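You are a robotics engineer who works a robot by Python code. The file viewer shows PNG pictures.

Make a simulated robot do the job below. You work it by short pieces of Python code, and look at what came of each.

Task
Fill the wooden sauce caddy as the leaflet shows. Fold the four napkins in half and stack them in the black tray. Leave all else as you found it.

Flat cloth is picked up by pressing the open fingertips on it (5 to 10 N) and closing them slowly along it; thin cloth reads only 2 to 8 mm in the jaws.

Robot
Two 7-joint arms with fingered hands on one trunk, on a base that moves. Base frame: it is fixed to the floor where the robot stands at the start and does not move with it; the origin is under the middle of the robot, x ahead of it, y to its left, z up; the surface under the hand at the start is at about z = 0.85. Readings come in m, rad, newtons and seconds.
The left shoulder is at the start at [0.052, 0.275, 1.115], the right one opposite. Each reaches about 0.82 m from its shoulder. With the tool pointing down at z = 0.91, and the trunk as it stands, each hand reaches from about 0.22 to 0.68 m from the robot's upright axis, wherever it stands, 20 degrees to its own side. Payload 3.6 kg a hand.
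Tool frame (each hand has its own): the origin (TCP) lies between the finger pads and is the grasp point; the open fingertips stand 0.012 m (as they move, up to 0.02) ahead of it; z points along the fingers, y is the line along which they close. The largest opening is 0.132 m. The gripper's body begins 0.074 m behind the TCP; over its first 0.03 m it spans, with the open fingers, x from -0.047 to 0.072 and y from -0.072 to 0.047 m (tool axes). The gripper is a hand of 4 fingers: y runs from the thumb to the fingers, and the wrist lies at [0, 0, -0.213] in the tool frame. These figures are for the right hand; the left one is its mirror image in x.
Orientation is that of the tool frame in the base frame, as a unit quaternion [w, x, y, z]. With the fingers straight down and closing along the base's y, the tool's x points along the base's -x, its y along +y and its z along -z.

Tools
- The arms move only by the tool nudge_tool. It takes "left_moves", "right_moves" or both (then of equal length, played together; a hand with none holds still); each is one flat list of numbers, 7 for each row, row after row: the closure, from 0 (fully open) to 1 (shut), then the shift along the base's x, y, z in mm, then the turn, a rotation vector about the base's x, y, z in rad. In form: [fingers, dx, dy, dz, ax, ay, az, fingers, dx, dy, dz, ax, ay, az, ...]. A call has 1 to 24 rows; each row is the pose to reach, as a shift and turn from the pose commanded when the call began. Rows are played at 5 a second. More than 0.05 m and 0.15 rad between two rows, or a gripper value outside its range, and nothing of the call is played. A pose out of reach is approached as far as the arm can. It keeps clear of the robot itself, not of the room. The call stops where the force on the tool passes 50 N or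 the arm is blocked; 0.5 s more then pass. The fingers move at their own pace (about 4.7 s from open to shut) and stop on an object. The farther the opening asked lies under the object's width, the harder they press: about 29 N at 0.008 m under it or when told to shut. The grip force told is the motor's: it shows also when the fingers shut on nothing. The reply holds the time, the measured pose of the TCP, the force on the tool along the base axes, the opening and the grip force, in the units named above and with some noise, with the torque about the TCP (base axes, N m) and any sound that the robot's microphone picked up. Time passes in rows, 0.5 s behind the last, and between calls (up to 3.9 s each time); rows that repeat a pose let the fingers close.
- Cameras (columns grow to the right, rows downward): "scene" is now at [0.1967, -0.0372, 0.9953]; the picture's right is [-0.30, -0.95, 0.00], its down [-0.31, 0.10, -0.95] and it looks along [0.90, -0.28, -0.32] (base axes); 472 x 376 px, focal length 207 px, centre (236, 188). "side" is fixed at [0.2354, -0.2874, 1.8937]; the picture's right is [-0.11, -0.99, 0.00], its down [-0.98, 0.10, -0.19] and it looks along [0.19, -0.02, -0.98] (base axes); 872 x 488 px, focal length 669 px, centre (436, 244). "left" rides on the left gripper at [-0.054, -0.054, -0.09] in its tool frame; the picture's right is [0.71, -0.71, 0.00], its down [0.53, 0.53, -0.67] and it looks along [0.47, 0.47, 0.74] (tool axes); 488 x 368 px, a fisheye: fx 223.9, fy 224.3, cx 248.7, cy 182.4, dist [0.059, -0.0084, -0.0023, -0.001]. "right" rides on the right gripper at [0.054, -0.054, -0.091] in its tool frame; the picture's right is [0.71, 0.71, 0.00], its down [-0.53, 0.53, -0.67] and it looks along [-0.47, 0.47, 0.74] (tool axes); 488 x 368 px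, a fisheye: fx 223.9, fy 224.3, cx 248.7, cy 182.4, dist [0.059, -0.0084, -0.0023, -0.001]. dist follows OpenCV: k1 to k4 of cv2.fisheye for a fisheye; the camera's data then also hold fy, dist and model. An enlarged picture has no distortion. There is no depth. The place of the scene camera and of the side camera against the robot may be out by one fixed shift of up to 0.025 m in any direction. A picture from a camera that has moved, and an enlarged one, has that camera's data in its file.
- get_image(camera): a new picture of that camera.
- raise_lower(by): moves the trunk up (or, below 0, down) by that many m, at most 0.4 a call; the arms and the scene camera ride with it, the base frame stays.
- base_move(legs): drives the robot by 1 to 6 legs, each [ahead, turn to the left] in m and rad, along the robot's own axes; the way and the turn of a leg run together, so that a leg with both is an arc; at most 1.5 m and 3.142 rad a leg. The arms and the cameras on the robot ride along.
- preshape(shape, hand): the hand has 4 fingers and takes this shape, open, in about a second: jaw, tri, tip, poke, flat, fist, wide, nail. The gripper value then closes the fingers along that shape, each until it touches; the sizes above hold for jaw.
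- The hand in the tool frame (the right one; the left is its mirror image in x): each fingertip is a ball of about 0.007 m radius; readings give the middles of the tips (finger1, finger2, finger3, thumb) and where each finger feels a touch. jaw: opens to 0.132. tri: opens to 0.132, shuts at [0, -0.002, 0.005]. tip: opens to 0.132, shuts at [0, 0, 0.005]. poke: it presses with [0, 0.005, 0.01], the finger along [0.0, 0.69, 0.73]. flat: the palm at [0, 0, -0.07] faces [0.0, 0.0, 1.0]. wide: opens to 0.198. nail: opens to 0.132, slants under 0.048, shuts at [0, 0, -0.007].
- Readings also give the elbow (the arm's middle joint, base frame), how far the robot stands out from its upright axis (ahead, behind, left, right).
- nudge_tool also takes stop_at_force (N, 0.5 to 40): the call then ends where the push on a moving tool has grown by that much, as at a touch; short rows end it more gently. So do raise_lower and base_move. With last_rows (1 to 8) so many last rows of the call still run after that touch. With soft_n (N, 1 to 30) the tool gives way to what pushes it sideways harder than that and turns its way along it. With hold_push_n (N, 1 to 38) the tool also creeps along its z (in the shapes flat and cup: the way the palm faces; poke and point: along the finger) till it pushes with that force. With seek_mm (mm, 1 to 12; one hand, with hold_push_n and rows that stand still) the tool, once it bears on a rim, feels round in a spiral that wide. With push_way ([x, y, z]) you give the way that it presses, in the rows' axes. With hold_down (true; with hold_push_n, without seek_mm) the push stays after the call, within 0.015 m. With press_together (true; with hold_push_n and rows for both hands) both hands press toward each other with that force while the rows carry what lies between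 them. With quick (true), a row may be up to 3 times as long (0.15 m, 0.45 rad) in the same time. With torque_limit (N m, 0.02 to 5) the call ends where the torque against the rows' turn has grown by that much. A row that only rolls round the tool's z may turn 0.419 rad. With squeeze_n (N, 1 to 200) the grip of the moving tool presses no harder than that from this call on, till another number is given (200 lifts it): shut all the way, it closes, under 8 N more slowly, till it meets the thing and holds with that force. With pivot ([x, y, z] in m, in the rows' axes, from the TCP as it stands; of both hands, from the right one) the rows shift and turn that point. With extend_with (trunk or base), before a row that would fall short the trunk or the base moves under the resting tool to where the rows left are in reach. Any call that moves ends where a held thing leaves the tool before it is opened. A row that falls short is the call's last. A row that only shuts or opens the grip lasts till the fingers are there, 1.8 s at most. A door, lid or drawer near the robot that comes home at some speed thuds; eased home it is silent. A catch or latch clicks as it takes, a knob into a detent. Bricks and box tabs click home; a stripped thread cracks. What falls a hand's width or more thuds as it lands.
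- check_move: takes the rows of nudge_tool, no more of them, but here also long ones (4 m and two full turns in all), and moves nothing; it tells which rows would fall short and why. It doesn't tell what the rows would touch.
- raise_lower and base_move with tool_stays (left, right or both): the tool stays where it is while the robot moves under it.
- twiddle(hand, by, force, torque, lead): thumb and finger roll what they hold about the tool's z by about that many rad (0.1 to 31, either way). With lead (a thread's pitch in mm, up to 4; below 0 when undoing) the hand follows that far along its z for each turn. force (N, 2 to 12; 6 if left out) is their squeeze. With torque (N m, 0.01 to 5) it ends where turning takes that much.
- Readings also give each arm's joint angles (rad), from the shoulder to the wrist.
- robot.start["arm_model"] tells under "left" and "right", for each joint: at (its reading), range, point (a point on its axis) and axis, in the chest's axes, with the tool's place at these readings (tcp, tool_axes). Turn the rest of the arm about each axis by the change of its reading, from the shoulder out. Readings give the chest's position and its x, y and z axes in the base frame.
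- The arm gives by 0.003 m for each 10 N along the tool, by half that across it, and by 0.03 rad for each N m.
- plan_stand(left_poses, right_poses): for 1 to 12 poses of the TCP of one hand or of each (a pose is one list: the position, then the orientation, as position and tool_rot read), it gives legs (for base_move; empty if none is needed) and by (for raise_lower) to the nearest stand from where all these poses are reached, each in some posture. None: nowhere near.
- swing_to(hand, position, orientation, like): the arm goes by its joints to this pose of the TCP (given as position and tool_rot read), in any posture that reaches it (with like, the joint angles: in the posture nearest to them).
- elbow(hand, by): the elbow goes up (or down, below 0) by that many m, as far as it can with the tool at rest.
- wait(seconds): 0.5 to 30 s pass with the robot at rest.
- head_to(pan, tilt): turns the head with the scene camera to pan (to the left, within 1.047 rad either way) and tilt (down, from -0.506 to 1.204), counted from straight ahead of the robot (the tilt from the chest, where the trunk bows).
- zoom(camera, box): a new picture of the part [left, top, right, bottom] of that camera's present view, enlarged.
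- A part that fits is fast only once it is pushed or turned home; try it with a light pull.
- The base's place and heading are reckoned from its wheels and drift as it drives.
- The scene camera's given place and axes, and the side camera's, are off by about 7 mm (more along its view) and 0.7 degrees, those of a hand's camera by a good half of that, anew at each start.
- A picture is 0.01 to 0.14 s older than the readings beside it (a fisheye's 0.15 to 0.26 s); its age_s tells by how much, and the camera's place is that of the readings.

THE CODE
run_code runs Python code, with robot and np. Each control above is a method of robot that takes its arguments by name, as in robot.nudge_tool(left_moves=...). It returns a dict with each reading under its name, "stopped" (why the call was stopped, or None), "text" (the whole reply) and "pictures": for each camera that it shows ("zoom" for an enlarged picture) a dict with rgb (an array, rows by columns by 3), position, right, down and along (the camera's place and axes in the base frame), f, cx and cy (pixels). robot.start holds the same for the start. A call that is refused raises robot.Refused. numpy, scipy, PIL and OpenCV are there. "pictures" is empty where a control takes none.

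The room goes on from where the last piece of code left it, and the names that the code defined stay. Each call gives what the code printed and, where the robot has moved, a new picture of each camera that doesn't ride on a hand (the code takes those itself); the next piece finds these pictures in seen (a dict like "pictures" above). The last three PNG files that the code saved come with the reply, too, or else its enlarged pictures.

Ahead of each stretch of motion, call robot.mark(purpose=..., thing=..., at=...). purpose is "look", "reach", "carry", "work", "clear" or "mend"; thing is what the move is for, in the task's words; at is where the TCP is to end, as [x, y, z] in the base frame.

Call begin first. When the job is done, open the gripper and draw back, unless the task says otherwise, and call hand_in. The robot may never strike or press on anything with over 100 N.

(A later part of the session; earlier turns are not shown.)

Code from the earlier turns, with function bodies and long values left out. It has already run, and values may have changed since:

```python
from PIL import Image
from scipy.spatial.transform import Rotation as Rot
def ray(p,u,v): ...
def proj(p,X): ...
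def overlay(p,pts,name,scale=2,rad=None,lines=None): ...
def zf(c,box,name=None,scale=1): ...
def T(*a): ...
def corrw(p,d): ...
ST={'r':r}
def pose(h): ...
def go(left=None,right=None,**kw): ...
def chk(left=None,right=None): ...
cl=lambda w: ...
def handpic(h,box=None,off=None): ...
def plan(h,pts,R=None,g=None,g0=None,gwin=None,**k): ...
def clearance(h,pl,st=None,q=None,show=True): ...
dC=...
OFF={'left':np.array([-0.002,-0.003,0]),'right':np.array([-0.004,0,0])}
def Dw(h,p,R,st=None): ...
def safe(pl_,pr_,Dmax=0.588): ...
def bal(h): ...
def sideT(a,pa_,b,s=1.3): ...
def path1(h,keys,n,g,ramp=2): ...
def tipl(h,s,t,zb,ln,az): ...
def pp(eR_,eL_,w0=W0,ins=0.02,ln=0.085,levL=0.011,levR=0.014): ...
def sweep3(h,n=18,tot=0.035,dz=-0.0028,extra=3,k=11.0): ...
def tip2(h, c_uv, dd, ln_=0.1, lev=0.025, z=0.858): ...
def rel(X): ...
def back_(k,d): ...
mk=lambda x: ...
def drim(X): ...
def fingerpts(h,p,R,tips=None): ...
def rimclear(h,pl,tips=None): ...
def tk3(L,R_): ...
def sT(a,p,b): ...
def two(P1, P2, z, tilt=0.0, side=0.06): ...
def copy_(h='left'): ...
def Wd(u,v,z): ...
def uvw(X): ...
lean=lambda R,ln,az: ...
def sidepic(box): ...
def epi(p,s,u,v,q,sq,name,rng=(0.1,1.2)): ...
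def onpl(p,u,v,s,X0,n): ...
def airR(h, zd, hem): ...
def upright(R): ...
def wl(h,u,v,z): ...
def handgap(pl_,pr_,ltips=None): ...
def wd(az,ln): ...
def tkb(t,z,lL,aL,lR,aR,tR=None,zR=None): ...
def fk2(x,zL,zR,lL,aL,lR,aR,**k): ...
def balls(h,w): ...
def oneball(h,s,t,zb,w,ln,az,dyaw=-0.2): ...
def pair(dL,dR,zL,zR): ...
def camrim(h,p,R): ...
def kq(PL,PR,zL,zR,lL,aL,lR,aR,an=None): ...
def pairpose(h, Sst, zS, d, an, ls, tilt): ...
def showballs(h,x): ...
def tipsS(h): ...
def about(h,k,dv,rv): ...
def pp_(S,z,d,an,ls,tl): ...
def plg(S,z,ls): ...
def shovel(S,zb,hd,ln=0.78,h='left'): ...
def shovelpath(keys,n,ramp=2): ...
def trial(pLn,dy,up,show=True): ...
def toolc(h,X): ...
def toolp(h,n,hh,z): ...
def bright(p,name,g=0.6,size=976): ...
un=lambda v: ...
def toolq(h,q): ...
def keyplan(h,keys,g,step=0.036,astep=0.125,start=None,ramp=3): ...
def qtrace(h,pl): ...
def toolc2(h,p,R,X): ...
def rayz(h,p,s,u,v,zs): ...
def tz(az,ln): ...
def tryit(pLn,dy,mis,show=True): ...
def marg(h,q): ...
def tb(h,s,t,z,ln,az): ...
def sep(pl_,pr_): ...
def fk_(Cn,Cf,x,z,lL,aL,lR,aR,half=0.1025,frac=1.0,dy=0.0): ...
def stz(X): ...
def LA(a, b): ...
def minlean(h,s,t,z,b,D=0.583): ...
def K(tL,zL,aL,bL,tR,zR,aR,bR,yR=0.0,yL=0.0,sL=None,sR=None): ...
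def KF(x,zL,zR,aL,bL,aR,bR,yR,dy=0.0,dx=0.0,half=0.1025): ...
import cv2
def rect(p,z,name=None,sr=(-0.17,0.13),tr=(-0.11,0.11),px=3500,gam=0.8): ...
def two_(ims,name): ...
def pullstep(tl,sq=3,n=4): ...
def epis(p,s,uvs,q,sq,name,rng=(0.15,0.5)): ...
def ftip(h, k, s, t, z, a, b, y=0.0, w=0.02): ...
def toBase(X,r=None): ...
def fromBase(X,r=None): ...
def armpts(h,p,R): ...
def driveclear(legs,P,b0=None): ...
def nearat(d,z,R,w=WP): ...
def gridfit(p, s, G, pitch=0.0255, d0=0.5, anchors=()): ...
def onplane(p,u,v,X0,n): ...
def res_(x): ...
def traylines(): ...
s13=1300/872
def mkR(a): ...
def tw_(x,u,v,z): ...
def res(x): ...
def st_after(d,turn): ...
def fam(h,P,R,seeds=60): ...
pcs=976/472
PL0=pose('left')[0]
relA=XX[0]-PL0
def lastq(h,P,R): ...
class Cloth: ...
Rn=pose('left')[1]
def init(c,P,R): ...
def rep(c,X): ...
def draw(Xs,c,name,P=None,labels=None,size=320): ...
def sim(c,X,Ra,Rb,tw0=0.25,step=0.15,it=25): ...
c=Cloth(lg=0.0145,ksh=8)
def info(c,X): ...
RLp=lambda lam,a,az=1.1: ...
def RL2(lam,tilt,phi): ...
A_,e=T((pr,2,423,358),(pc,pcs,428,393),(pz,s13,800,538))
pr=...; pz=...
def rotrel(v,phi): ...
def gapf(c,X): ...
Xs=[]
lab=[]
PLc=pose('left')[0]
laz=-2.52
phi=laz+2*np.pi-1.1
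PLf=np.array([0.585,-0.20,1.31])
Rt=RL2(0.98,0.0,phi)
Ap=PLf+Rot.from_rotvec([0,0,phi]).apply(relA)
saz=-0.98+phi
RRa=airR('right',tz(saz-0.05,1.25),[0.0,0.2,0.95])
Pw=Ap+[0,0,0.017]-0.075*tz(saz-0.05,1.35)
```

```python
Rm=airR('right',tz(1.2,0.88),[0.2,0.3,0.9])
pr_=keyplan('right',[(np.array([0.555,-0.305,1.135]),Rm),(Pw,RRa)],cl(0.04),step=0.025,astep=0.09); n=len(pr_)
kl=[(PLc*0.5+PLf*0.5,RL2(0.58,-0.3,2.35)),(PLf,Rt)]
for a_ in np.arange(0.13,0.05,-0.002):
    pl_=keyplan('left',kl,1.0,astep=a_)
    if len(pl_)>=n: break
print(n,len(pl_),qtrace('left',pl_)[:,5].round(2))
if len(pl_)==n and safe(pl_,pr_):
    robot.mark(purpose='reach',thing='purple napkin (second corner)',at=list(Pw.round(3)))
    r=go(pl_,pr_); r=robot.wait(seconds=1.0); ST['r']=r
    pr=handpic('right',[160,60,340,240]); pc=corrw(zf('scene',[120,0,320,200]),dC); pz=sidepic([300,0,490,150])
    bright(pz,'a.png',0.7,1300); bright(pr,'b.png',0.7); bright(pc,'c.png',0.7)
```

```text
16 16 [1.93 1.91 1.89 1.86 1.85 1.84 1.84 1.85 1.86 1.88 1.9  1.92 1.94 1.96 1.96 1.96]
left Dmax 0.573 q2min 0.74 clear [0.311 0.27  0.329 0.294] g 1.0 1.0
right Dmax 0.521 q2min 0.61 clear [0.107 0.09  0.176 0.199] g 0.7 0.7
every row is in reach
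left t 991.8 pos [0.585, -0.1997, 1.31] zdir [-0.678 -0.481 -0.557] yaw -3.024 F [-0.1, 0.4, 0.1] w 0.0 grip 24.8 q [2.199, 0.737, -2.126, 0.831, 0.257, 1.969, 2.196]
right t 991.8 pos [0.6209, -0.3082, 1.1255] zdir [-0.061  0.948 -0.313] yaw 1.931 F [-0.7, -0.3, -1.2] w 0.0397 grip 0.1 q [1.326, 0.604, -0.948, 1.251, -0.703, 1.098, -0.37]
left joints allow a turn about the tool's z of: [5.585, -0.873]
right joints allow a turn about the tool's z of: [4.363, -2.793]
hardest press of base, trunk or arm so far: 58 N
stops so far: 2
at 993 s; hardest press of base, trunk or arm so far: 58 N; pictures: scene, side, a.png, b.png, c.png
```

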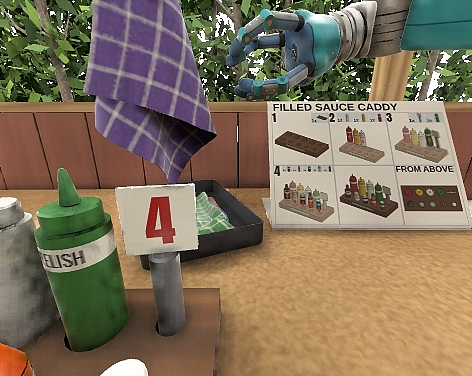

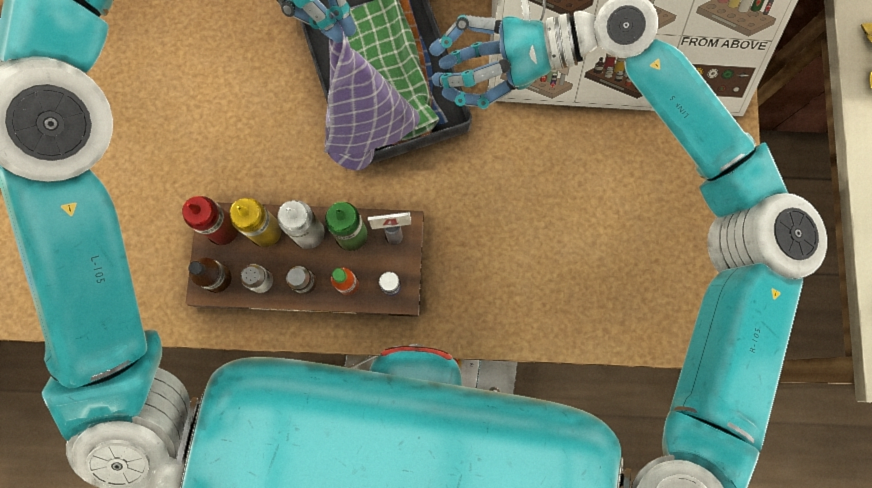

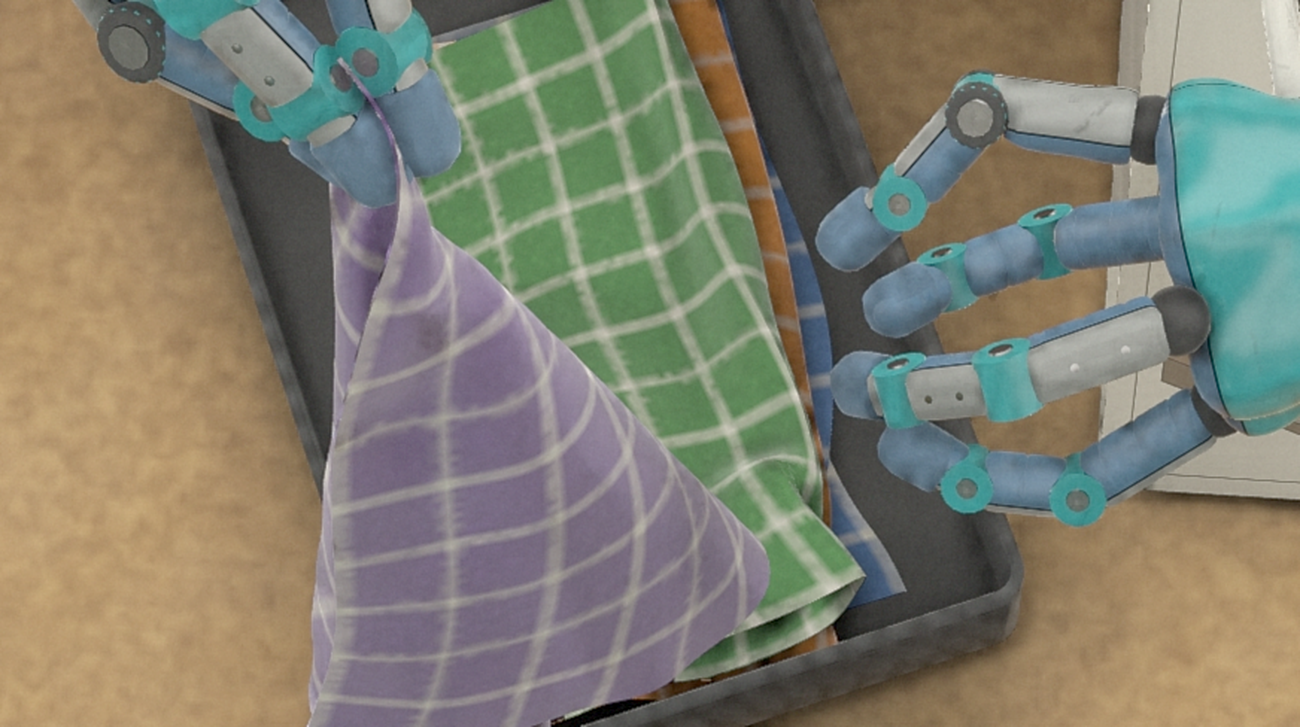

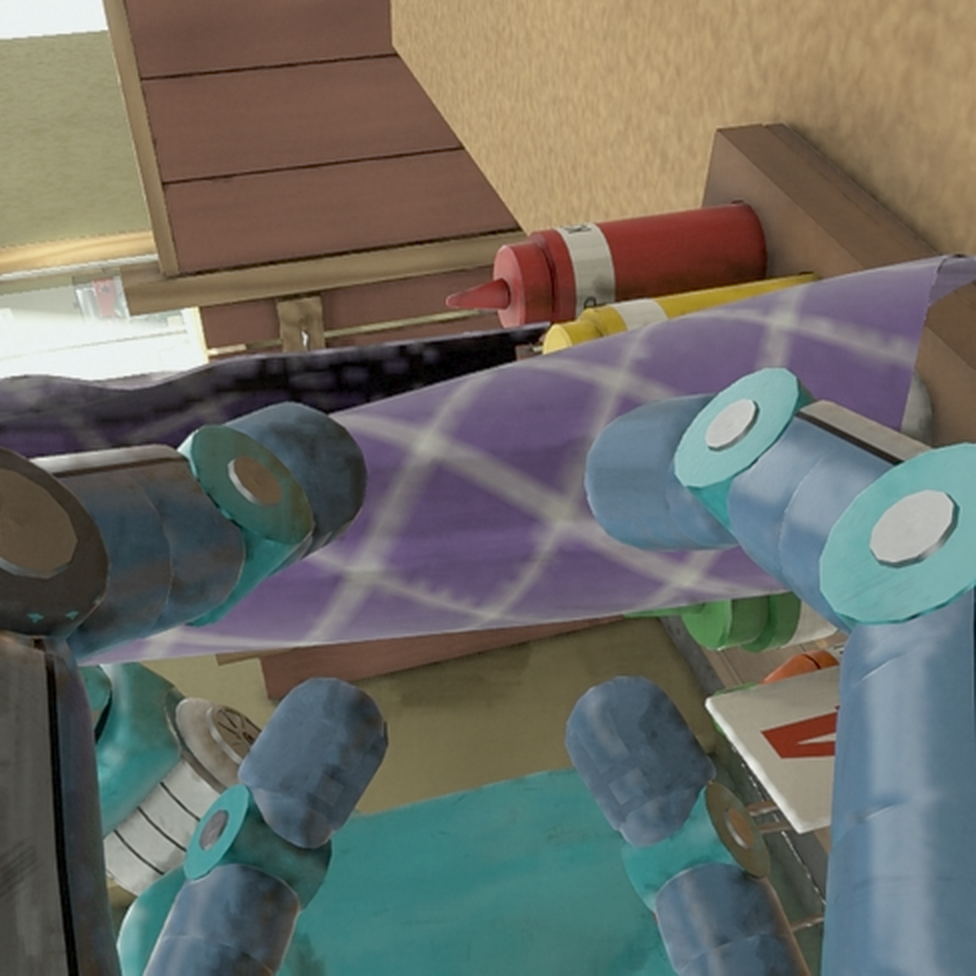

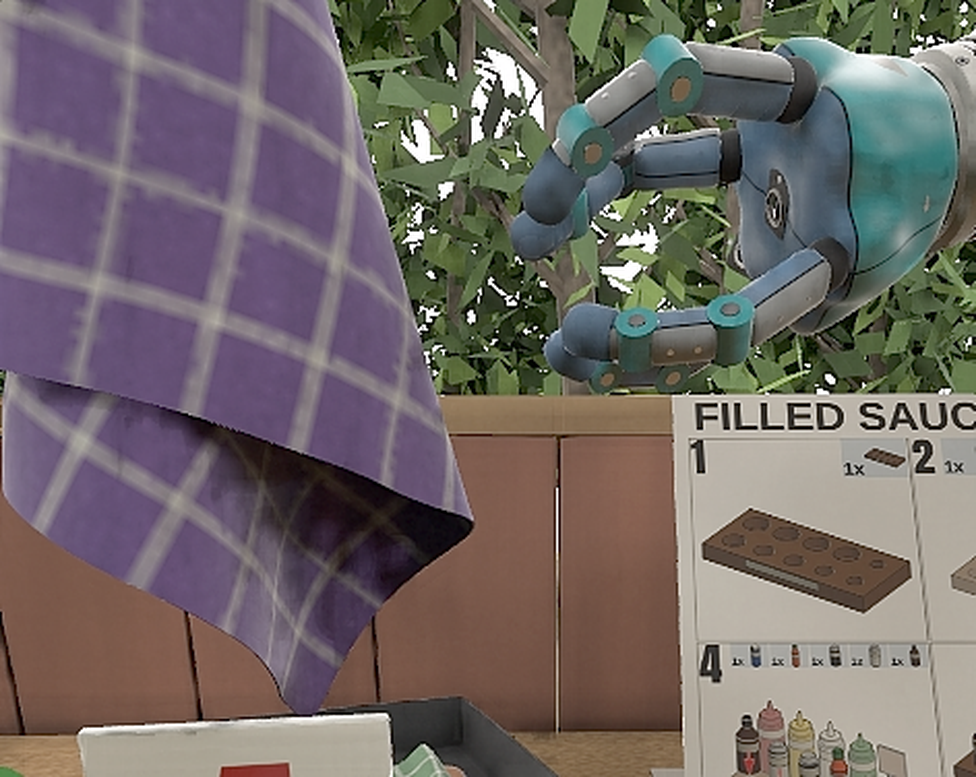

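```python
pr=handpic('right',[120,60,320,200]); pl=handpic('left',[300,20,480,220]); plf=handpic('left')
bright(pr,'a.png',0.45); bright(pl,'b.png',0.6); bright(plf,'c.png',0.7)
```

```text
at 993 s; hardest press of base, trunk or arm so far: 58 N; pictures: a.png, b.png, c.png
```

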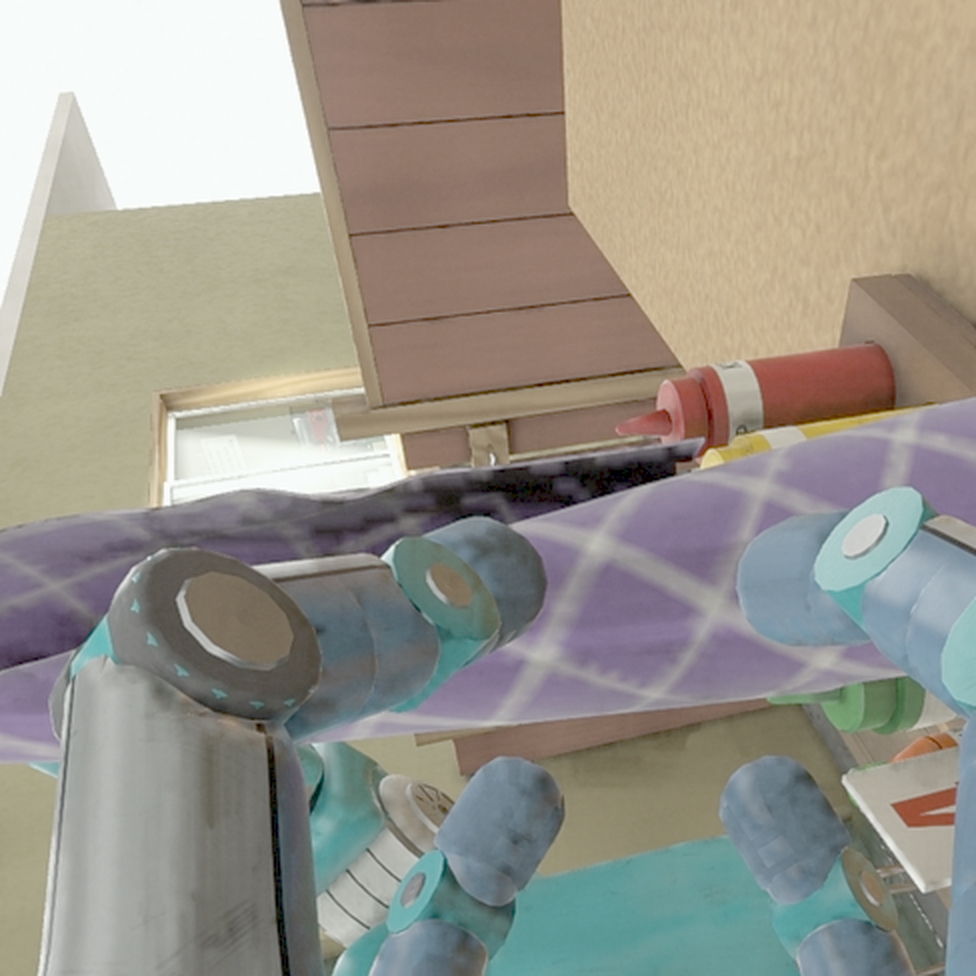

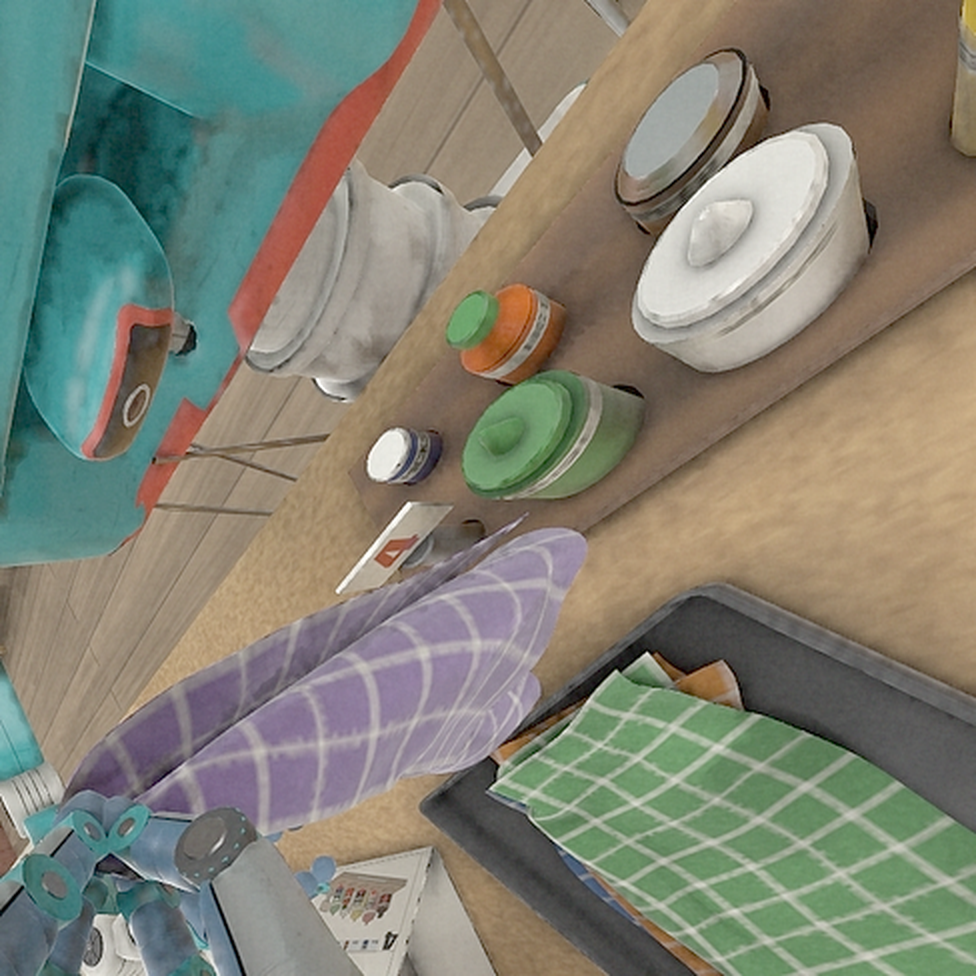

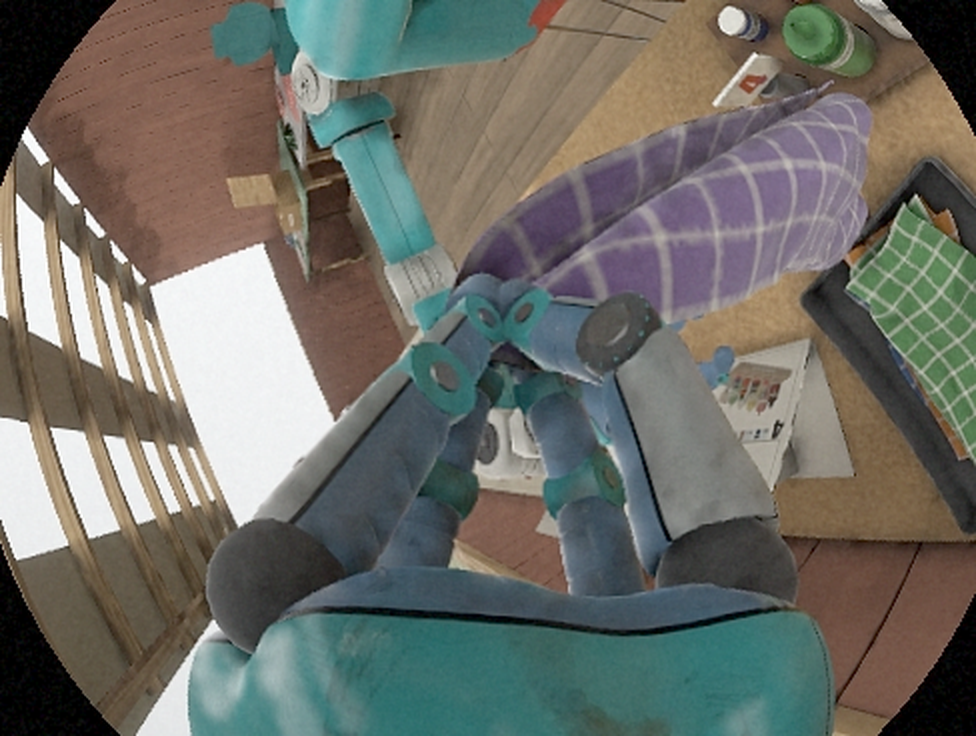

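```python
pl=handpic('left',[320,60,450,180]); epis(pr,2,[(703,438),(560,453),(420,472),(240,490)],pl,2,'a.png',rng=(0.1,0.3))
bright(pl,'b.png',0.7); pr3=handpic('right',[200,110,280,170]); bright(pr3,'c.png',0.35)
```

```text
at 993 s; hardest press of base, trunk or arm so far: 58 N; pictures: a.png, b.png, c.png
```

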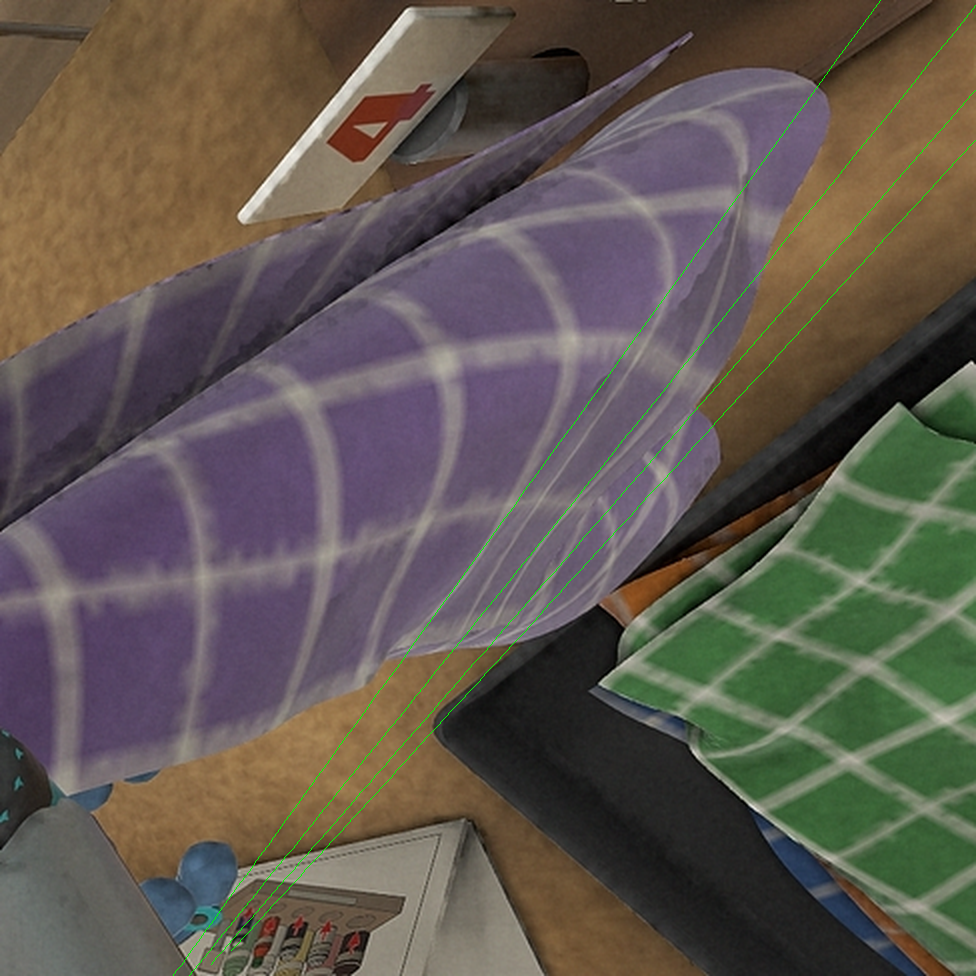

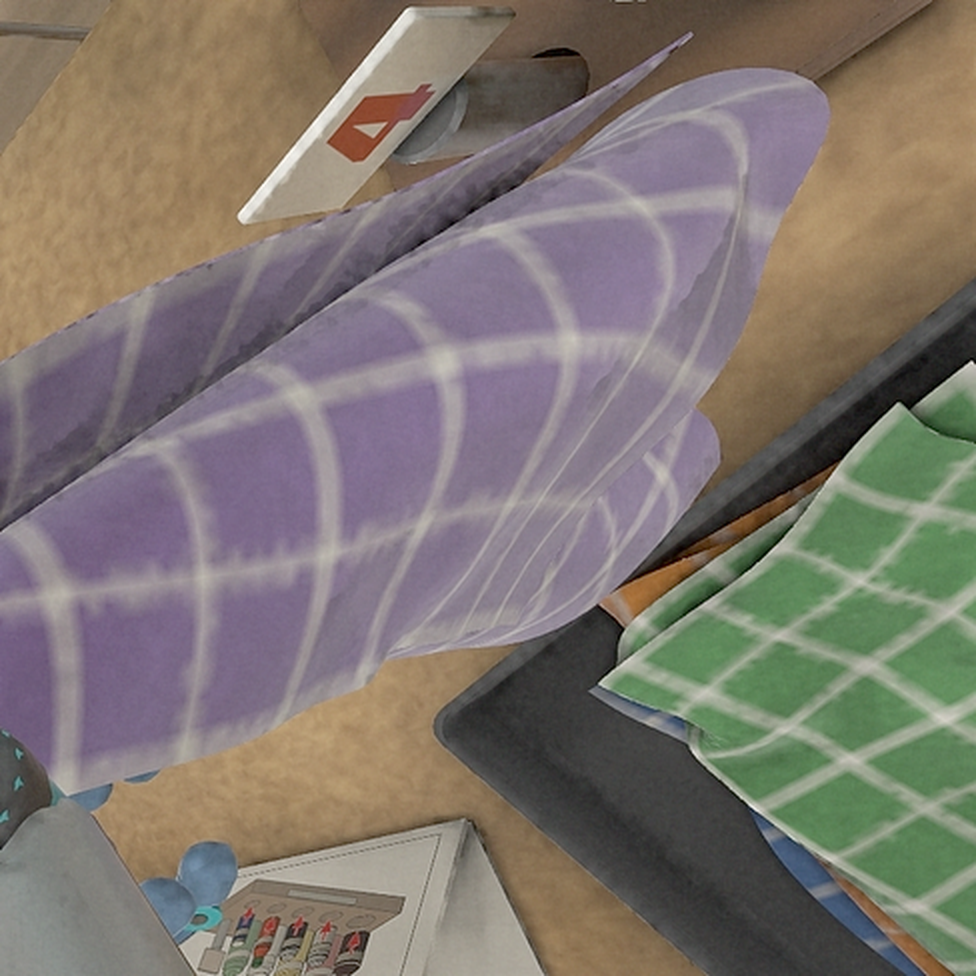

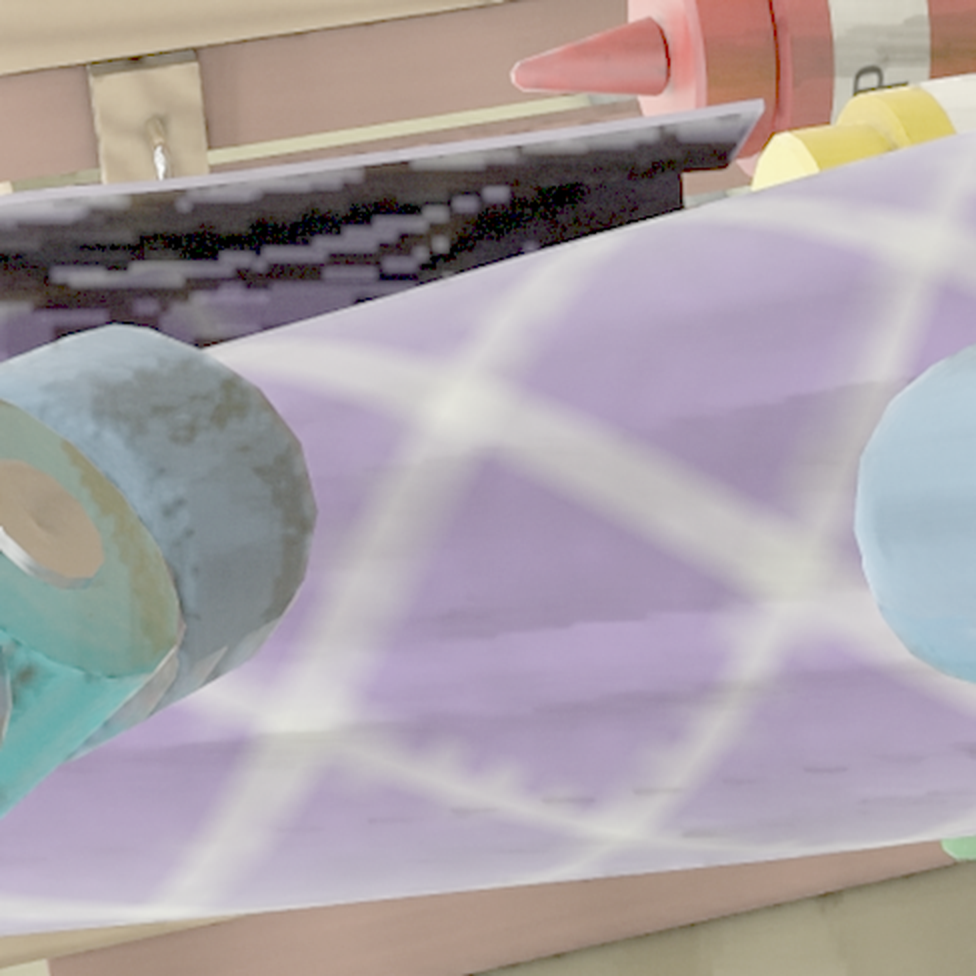

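```python
A_,e=T((pr,2,703,438),(pl,2,745,178)); print(A_,e,A_-pose('left')[0])
A2,e=T((pr3,2,763,101),(pl,2,745,178)); print(A2,e)
pl4=handpic('left',[385,65,445,150]); bright(pl4,'a.png',0.8); overlay(pc,[A_],'b.png',pcs); overlay(pz,[A_],'c.png',s13)
```

```text
[ 0.5632 -0.1576  1.0592] [12.6 12.6] [-0.022   0.042  -0.2508]
[ 0.5632 -0.1576  1.0589] [12.7 12.7]
at 993 s; hardest press of base, trunk or arm so far: 58 N; pictures: a.png, b.png, c.png
```

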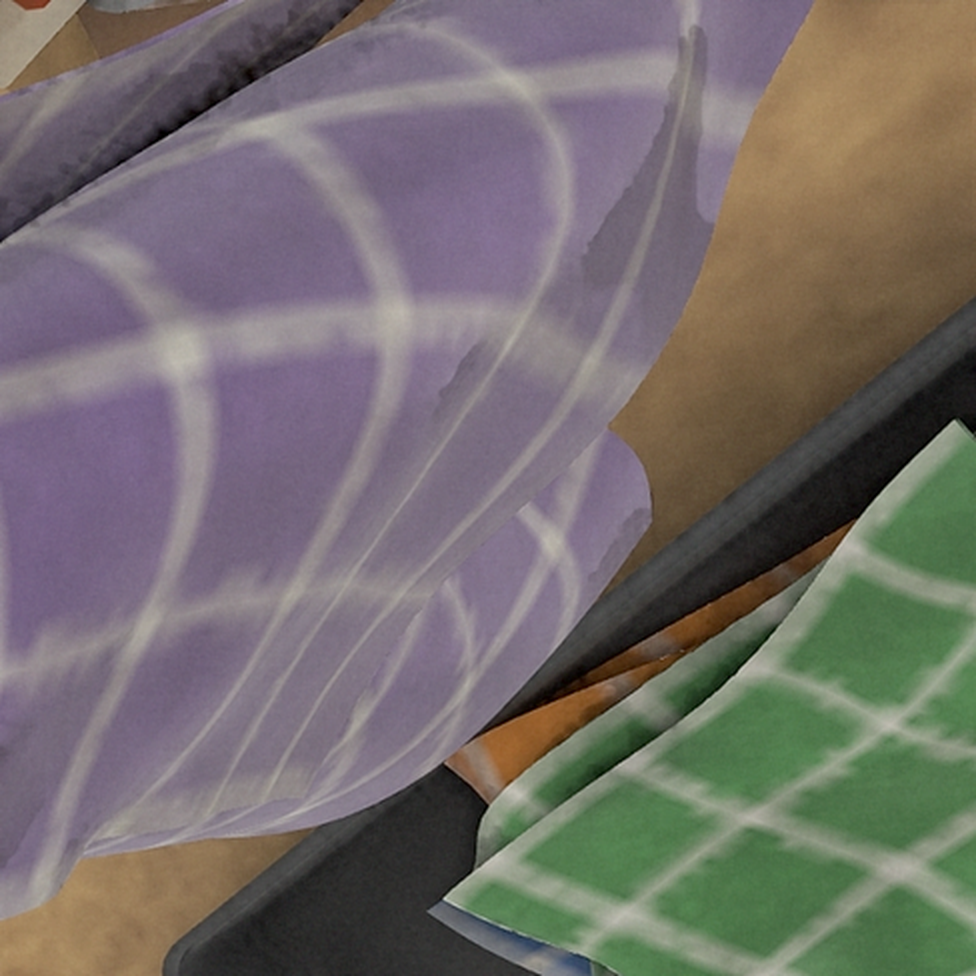

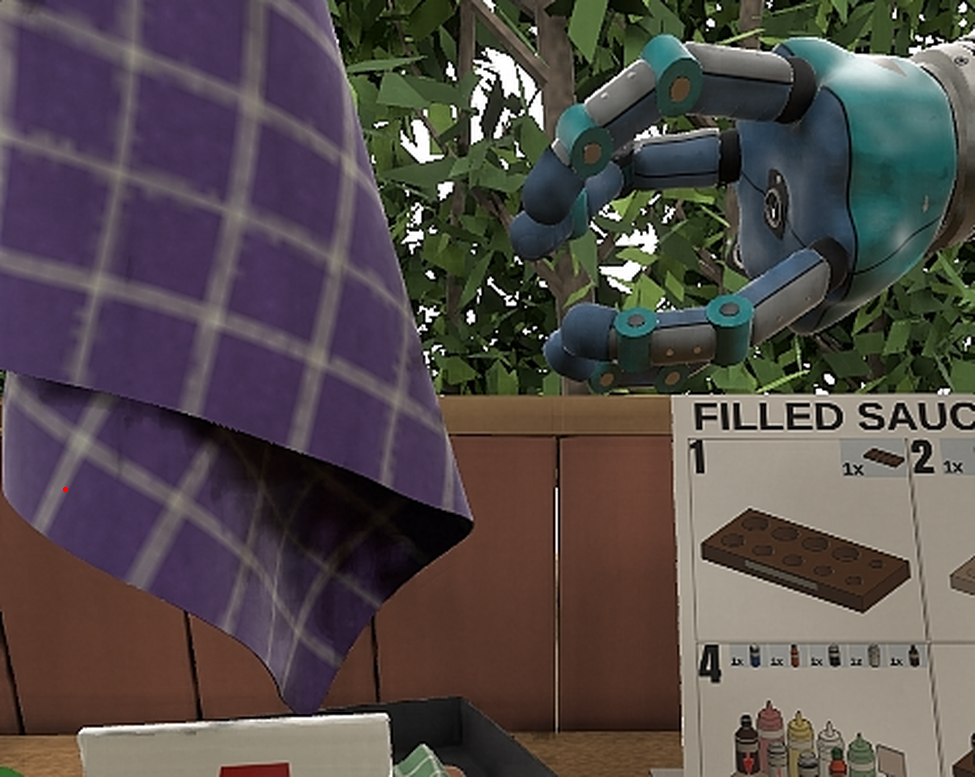

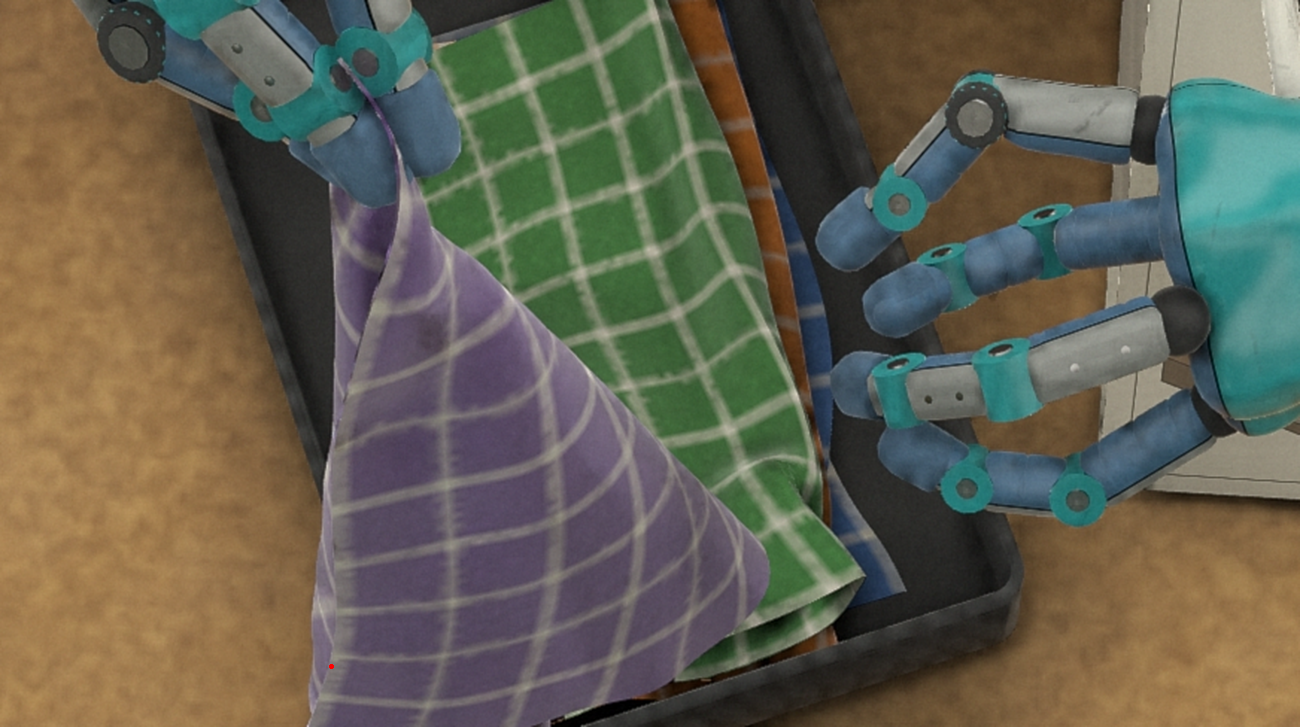

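```python
PB=pose('left')[0]+pose('left')[1].apply([0,0,.008])+OFF['left']
o,d=ray(pr3,763/2,101/2)
for f in np.arange(0.14,0.24,0.01):
    X=o+d*f; print(round(f,2),X.round(3),'dist',np.linalg.norm(X-PB).round(3),(proj(pl4,X)*2).round(),(proj(pz,X)*s13).round(),(proj(pc,X)*pcs).round())
im=np.asarray(pl4['rgb']).astype(float); g=im.mean(2); g=(g-cv2.GaussianBlur(g,(0,0),12))*8+128
Image.fromarray(np.clip(g,0,255).astype('uint8')).resize((976,976),Image.LANCZOS).save('a.png')
```

```text
0.14 [ 0.64  -0.272  1.105] dist 0.22 [ -11. 1169.] [751. 301.] [465. 359.]
0.15 [ 0.635 -0.264  1.101] dist 0.22 [  37. 1118.] [719. 325.] [443. 367.]
0.16 [ 0.631 -0.256  1.098] dist 0.22 [  86. 1064.] [688. 349.] [420. 375.]
0.17 [ 0.626 -0.247  1.095] dist 0.22 [ 137. 1008.] [657. 372.] [396. 384.]
0.18 [ 0.622 -0.239  1.091] dist 0.221 [191. 949.] [627. 395.] [372. 393.]
0.19 [ 0.617 -0.231  1.088] dist 0.222 [248. 888.] [596. 418.] [347. 401.]
0.2 [ 0.613 -0.223  1.085] dist 0.224 [307. 823.] [565. 441.] [321. 411.]
0.21 [ 0.608 -0.214  1.081] dist 0.227 [369. 755.] [535. 464.] [295. 420.]
0.22 [ 0.604 -0.206  1.078] dist 0.229 [435. 684.] [505. 487.] [267. 430.]
0.23 [ 0.599 -0.198  1.074] dist 0.232 [504. 609.] [475. 510.] [239. 440.]
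at 993 s; hardest press of base, trunk or arm so far: 58 N; pictures: a.png
```

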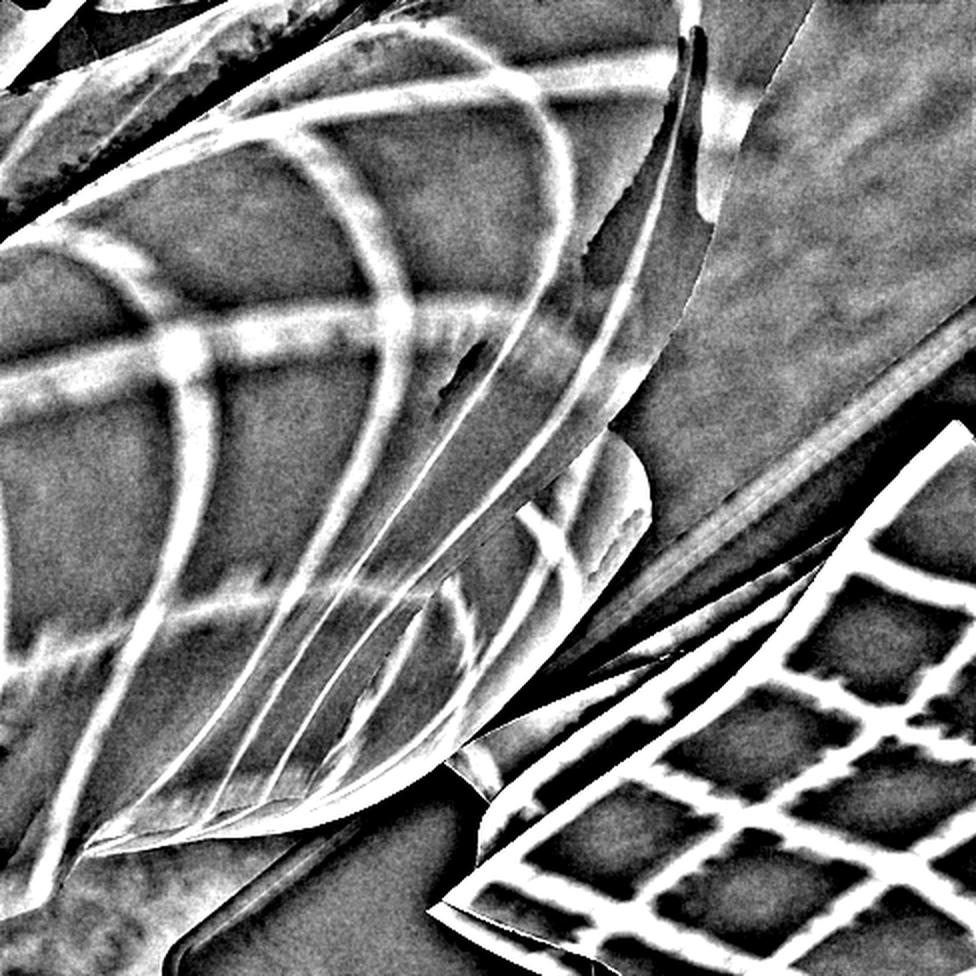

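```python
def onsph(p,s,u,v,rad):
    o,d=ray(p,u/s,v/s); b=(o-PB)@d; c_=(o-PB)@(o-PB)-rad**2; return o+d*(-b+np.sqrt(b*b-c_))
A_,e=T((pr3,2,763,101),(pl4,2,300,798)); print(A_,e); LA_=np.linalg.norm(A_-PB); print(LA_)
E=[A_]
for (u,v),dd in (((440,595),0.029),((640,380),0.0545),((745,120),0.08)):
    X=onsph(pl4,2,u,v,np.hypot(LA_,dd-0.024)); E.append(X); print(X.round(3),np.linalg.norm(X-E[-2]).round(3),np.arctan2(*(X-E[-2])[1::-1]).round(2))
pc=corrw(zf('scene',[70,0,270,200]),dC); pr=handpic('right',[170,60,370,240]); pz=sidepic([290,10,480,190])
epis(pr,2,[(0,0)],pc,pcs,'a.png'); bright(pc,'a.png',0.7); bright(pr,'b.png',0.6); bright(pz,'c.png',0.7,1300)
```

```text
[ 0.6105 -0.2213  1.084 ] [1.4 1.4]
0.22440129449332316
[ 0.594 -0.2    1.082] 0.027 2.22
[ 0.583 -0.176  1.081] 0.026 1.99
[ 0.565 -0.16   1.079] 0.024 2.42
at 993 s; hardest press of base, trunk or arm so far: 58 N; pictures: a.png, b.png, c.png
```

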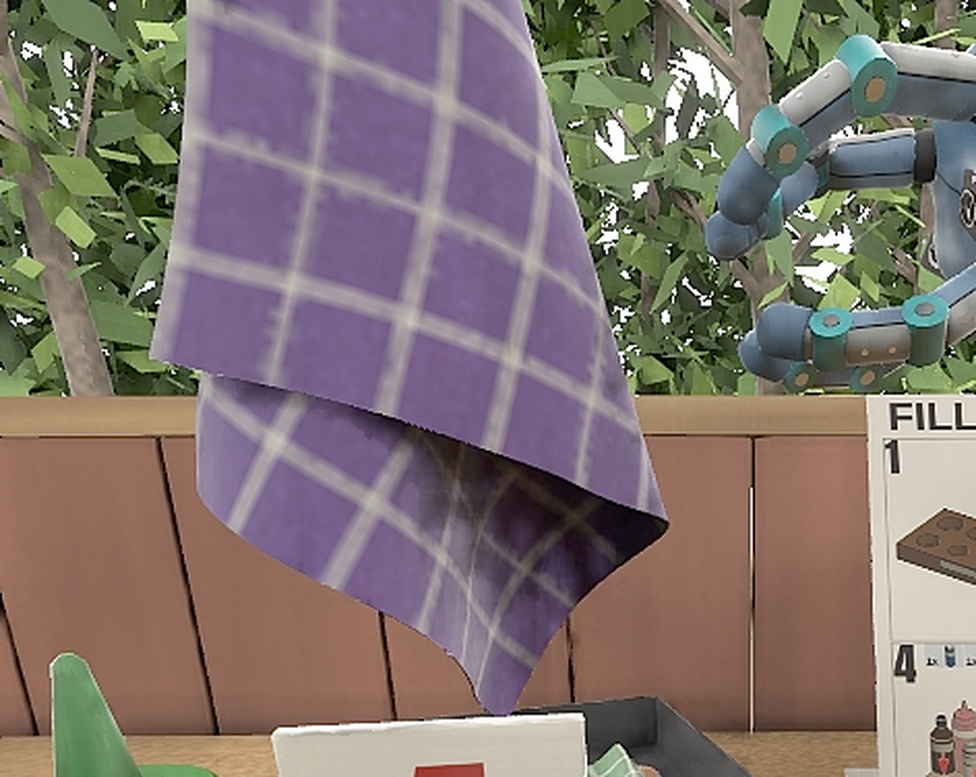

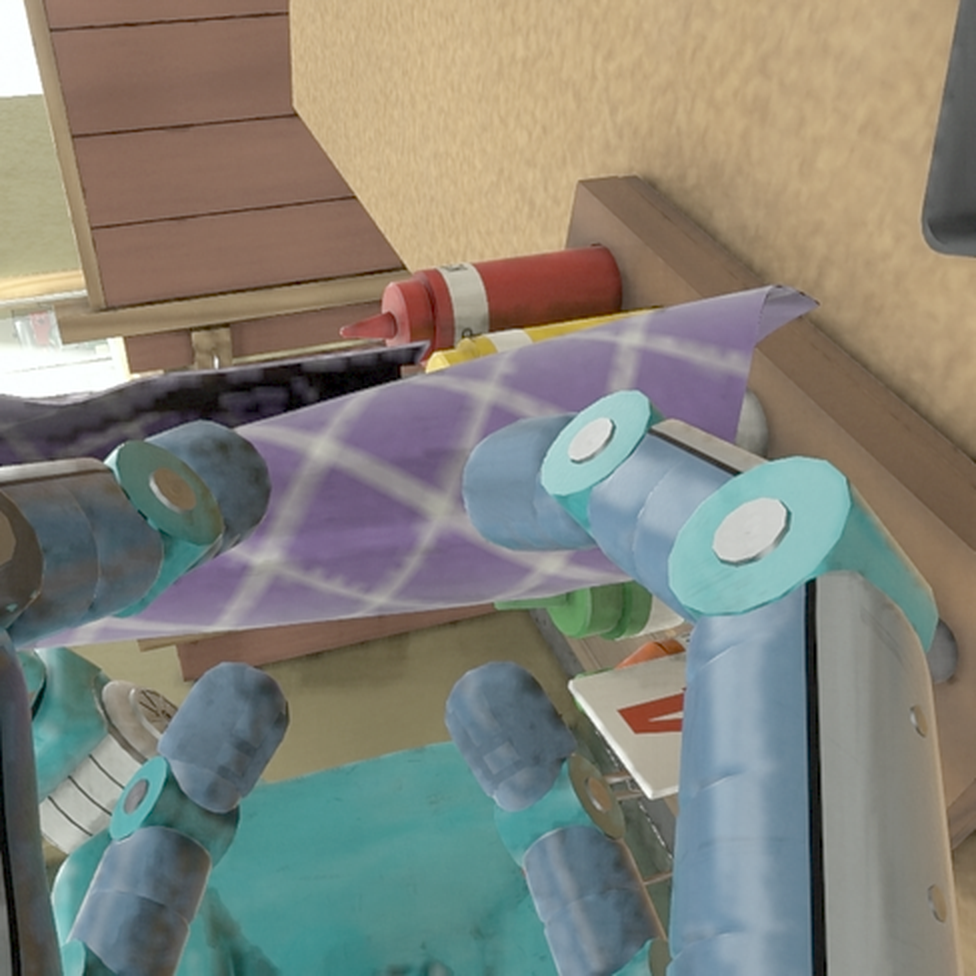

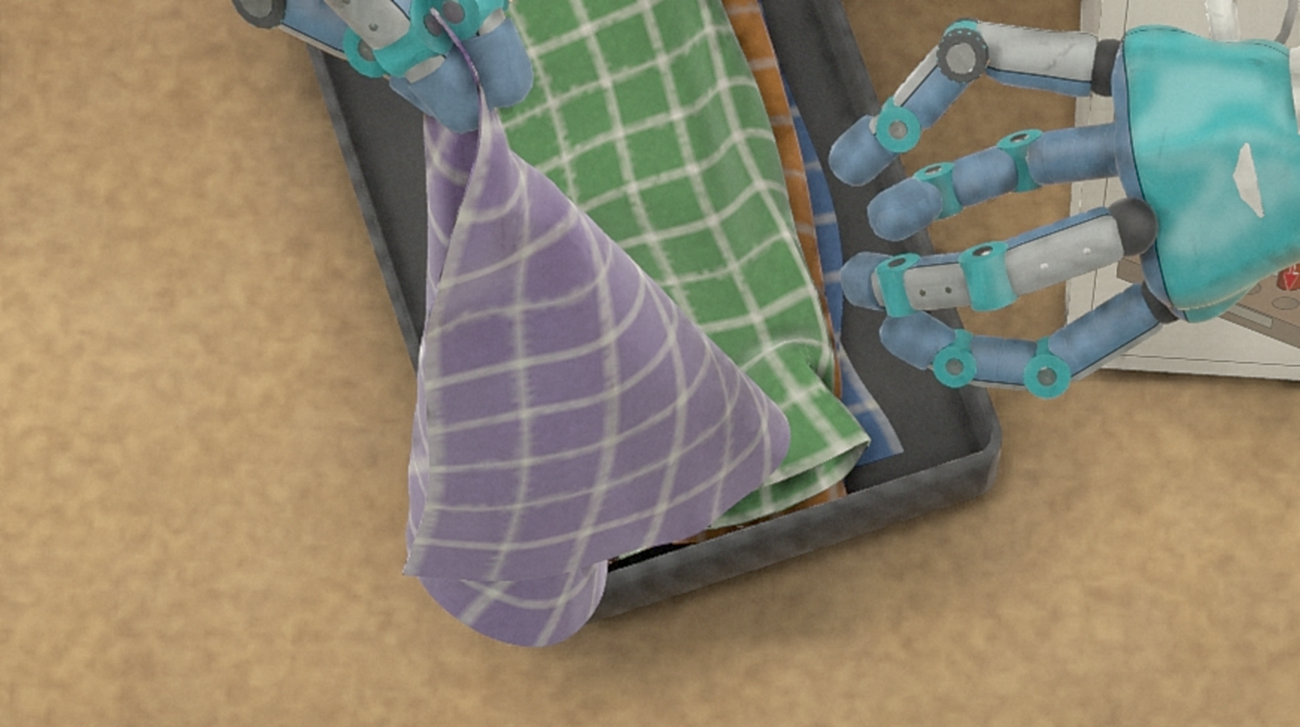

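```python
PLc=pose('left')[0]; PLg=np.array([0.598,-0.105,1.298]); Rt=RL2(-0.05,0.16,2.1)
RRa=airR('right',tz(0.65,1.15),[0.3,0.25,0.92]); Pw=np.array([0.528,-0.222,1.138])
Rm=airR('right',tz(1.15,0.88),[0.2,0.3,0.9])
pr_=keyplan('right',[(np.array([0.565,-0.30,1.14]),Rm),(Pw,RRa)],cl(0.04),step=0.025,astep=0.1); n=len(pr_)
kl=[(PLc*0.4+PLg*0.6,RL2(0.42,-0.03,2.45)),(PLg,Rt)]
for a_ in np.arange(0.14,0.05,-0.002):
    pl_=keyplan('left',kl,1.0,astep=a_)
    if len(pl_)>=n: break
q=qtrace('left',pl_); print(n,len(pl_),q[:,5].round(2),q[-1].round(2)); q=qtrace('right',pr_); print(q[:,4].round(2),q[:,5].round(2)); print(handgap(pl_,pr_)); print(safe(pl_,pr_))
```

```text
15 15 [1.96 1.96 1.96 1.96 1.95 1.93 1.91 1.88 1.86 1.83 1.8  1.77 1.74 1.73 1.72] [ 2.6   0.86 -2.19  1.32 -0.69  1.72  1.65  0.    0.  ]
[-0.72 -0.74 -0.79 -0.84 -0.9  -0.98 -1.07 -1.21 -1.42 -1.79 -2.13 -2.34 -2.48 -2.56 -2.59] [1.08 1.04 0.98 0.91 0.84 0.77 0.69 0.59 0.48 0.43 0.57 0.74 0.89 0.99 1.03]
[0.161 0.161 0.161 0.162 0.163 0.164 0.166 0.168 0.169 0.167 0.163 0.158 0.155 0.153 0.151]
left Dmax 0.572 q2min 0.75 clear [0.312 0.266 0.332 0.297] g 1.0 1.0
right Dmax 0.516 q2min 0.62 clear [0.103 0.09  0.163 0.185] g 0.7 0.7
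every row is in reach
True
at 993 s; hardest press of base, trunk or arm so far: 58 N; pictures: scene, side
```

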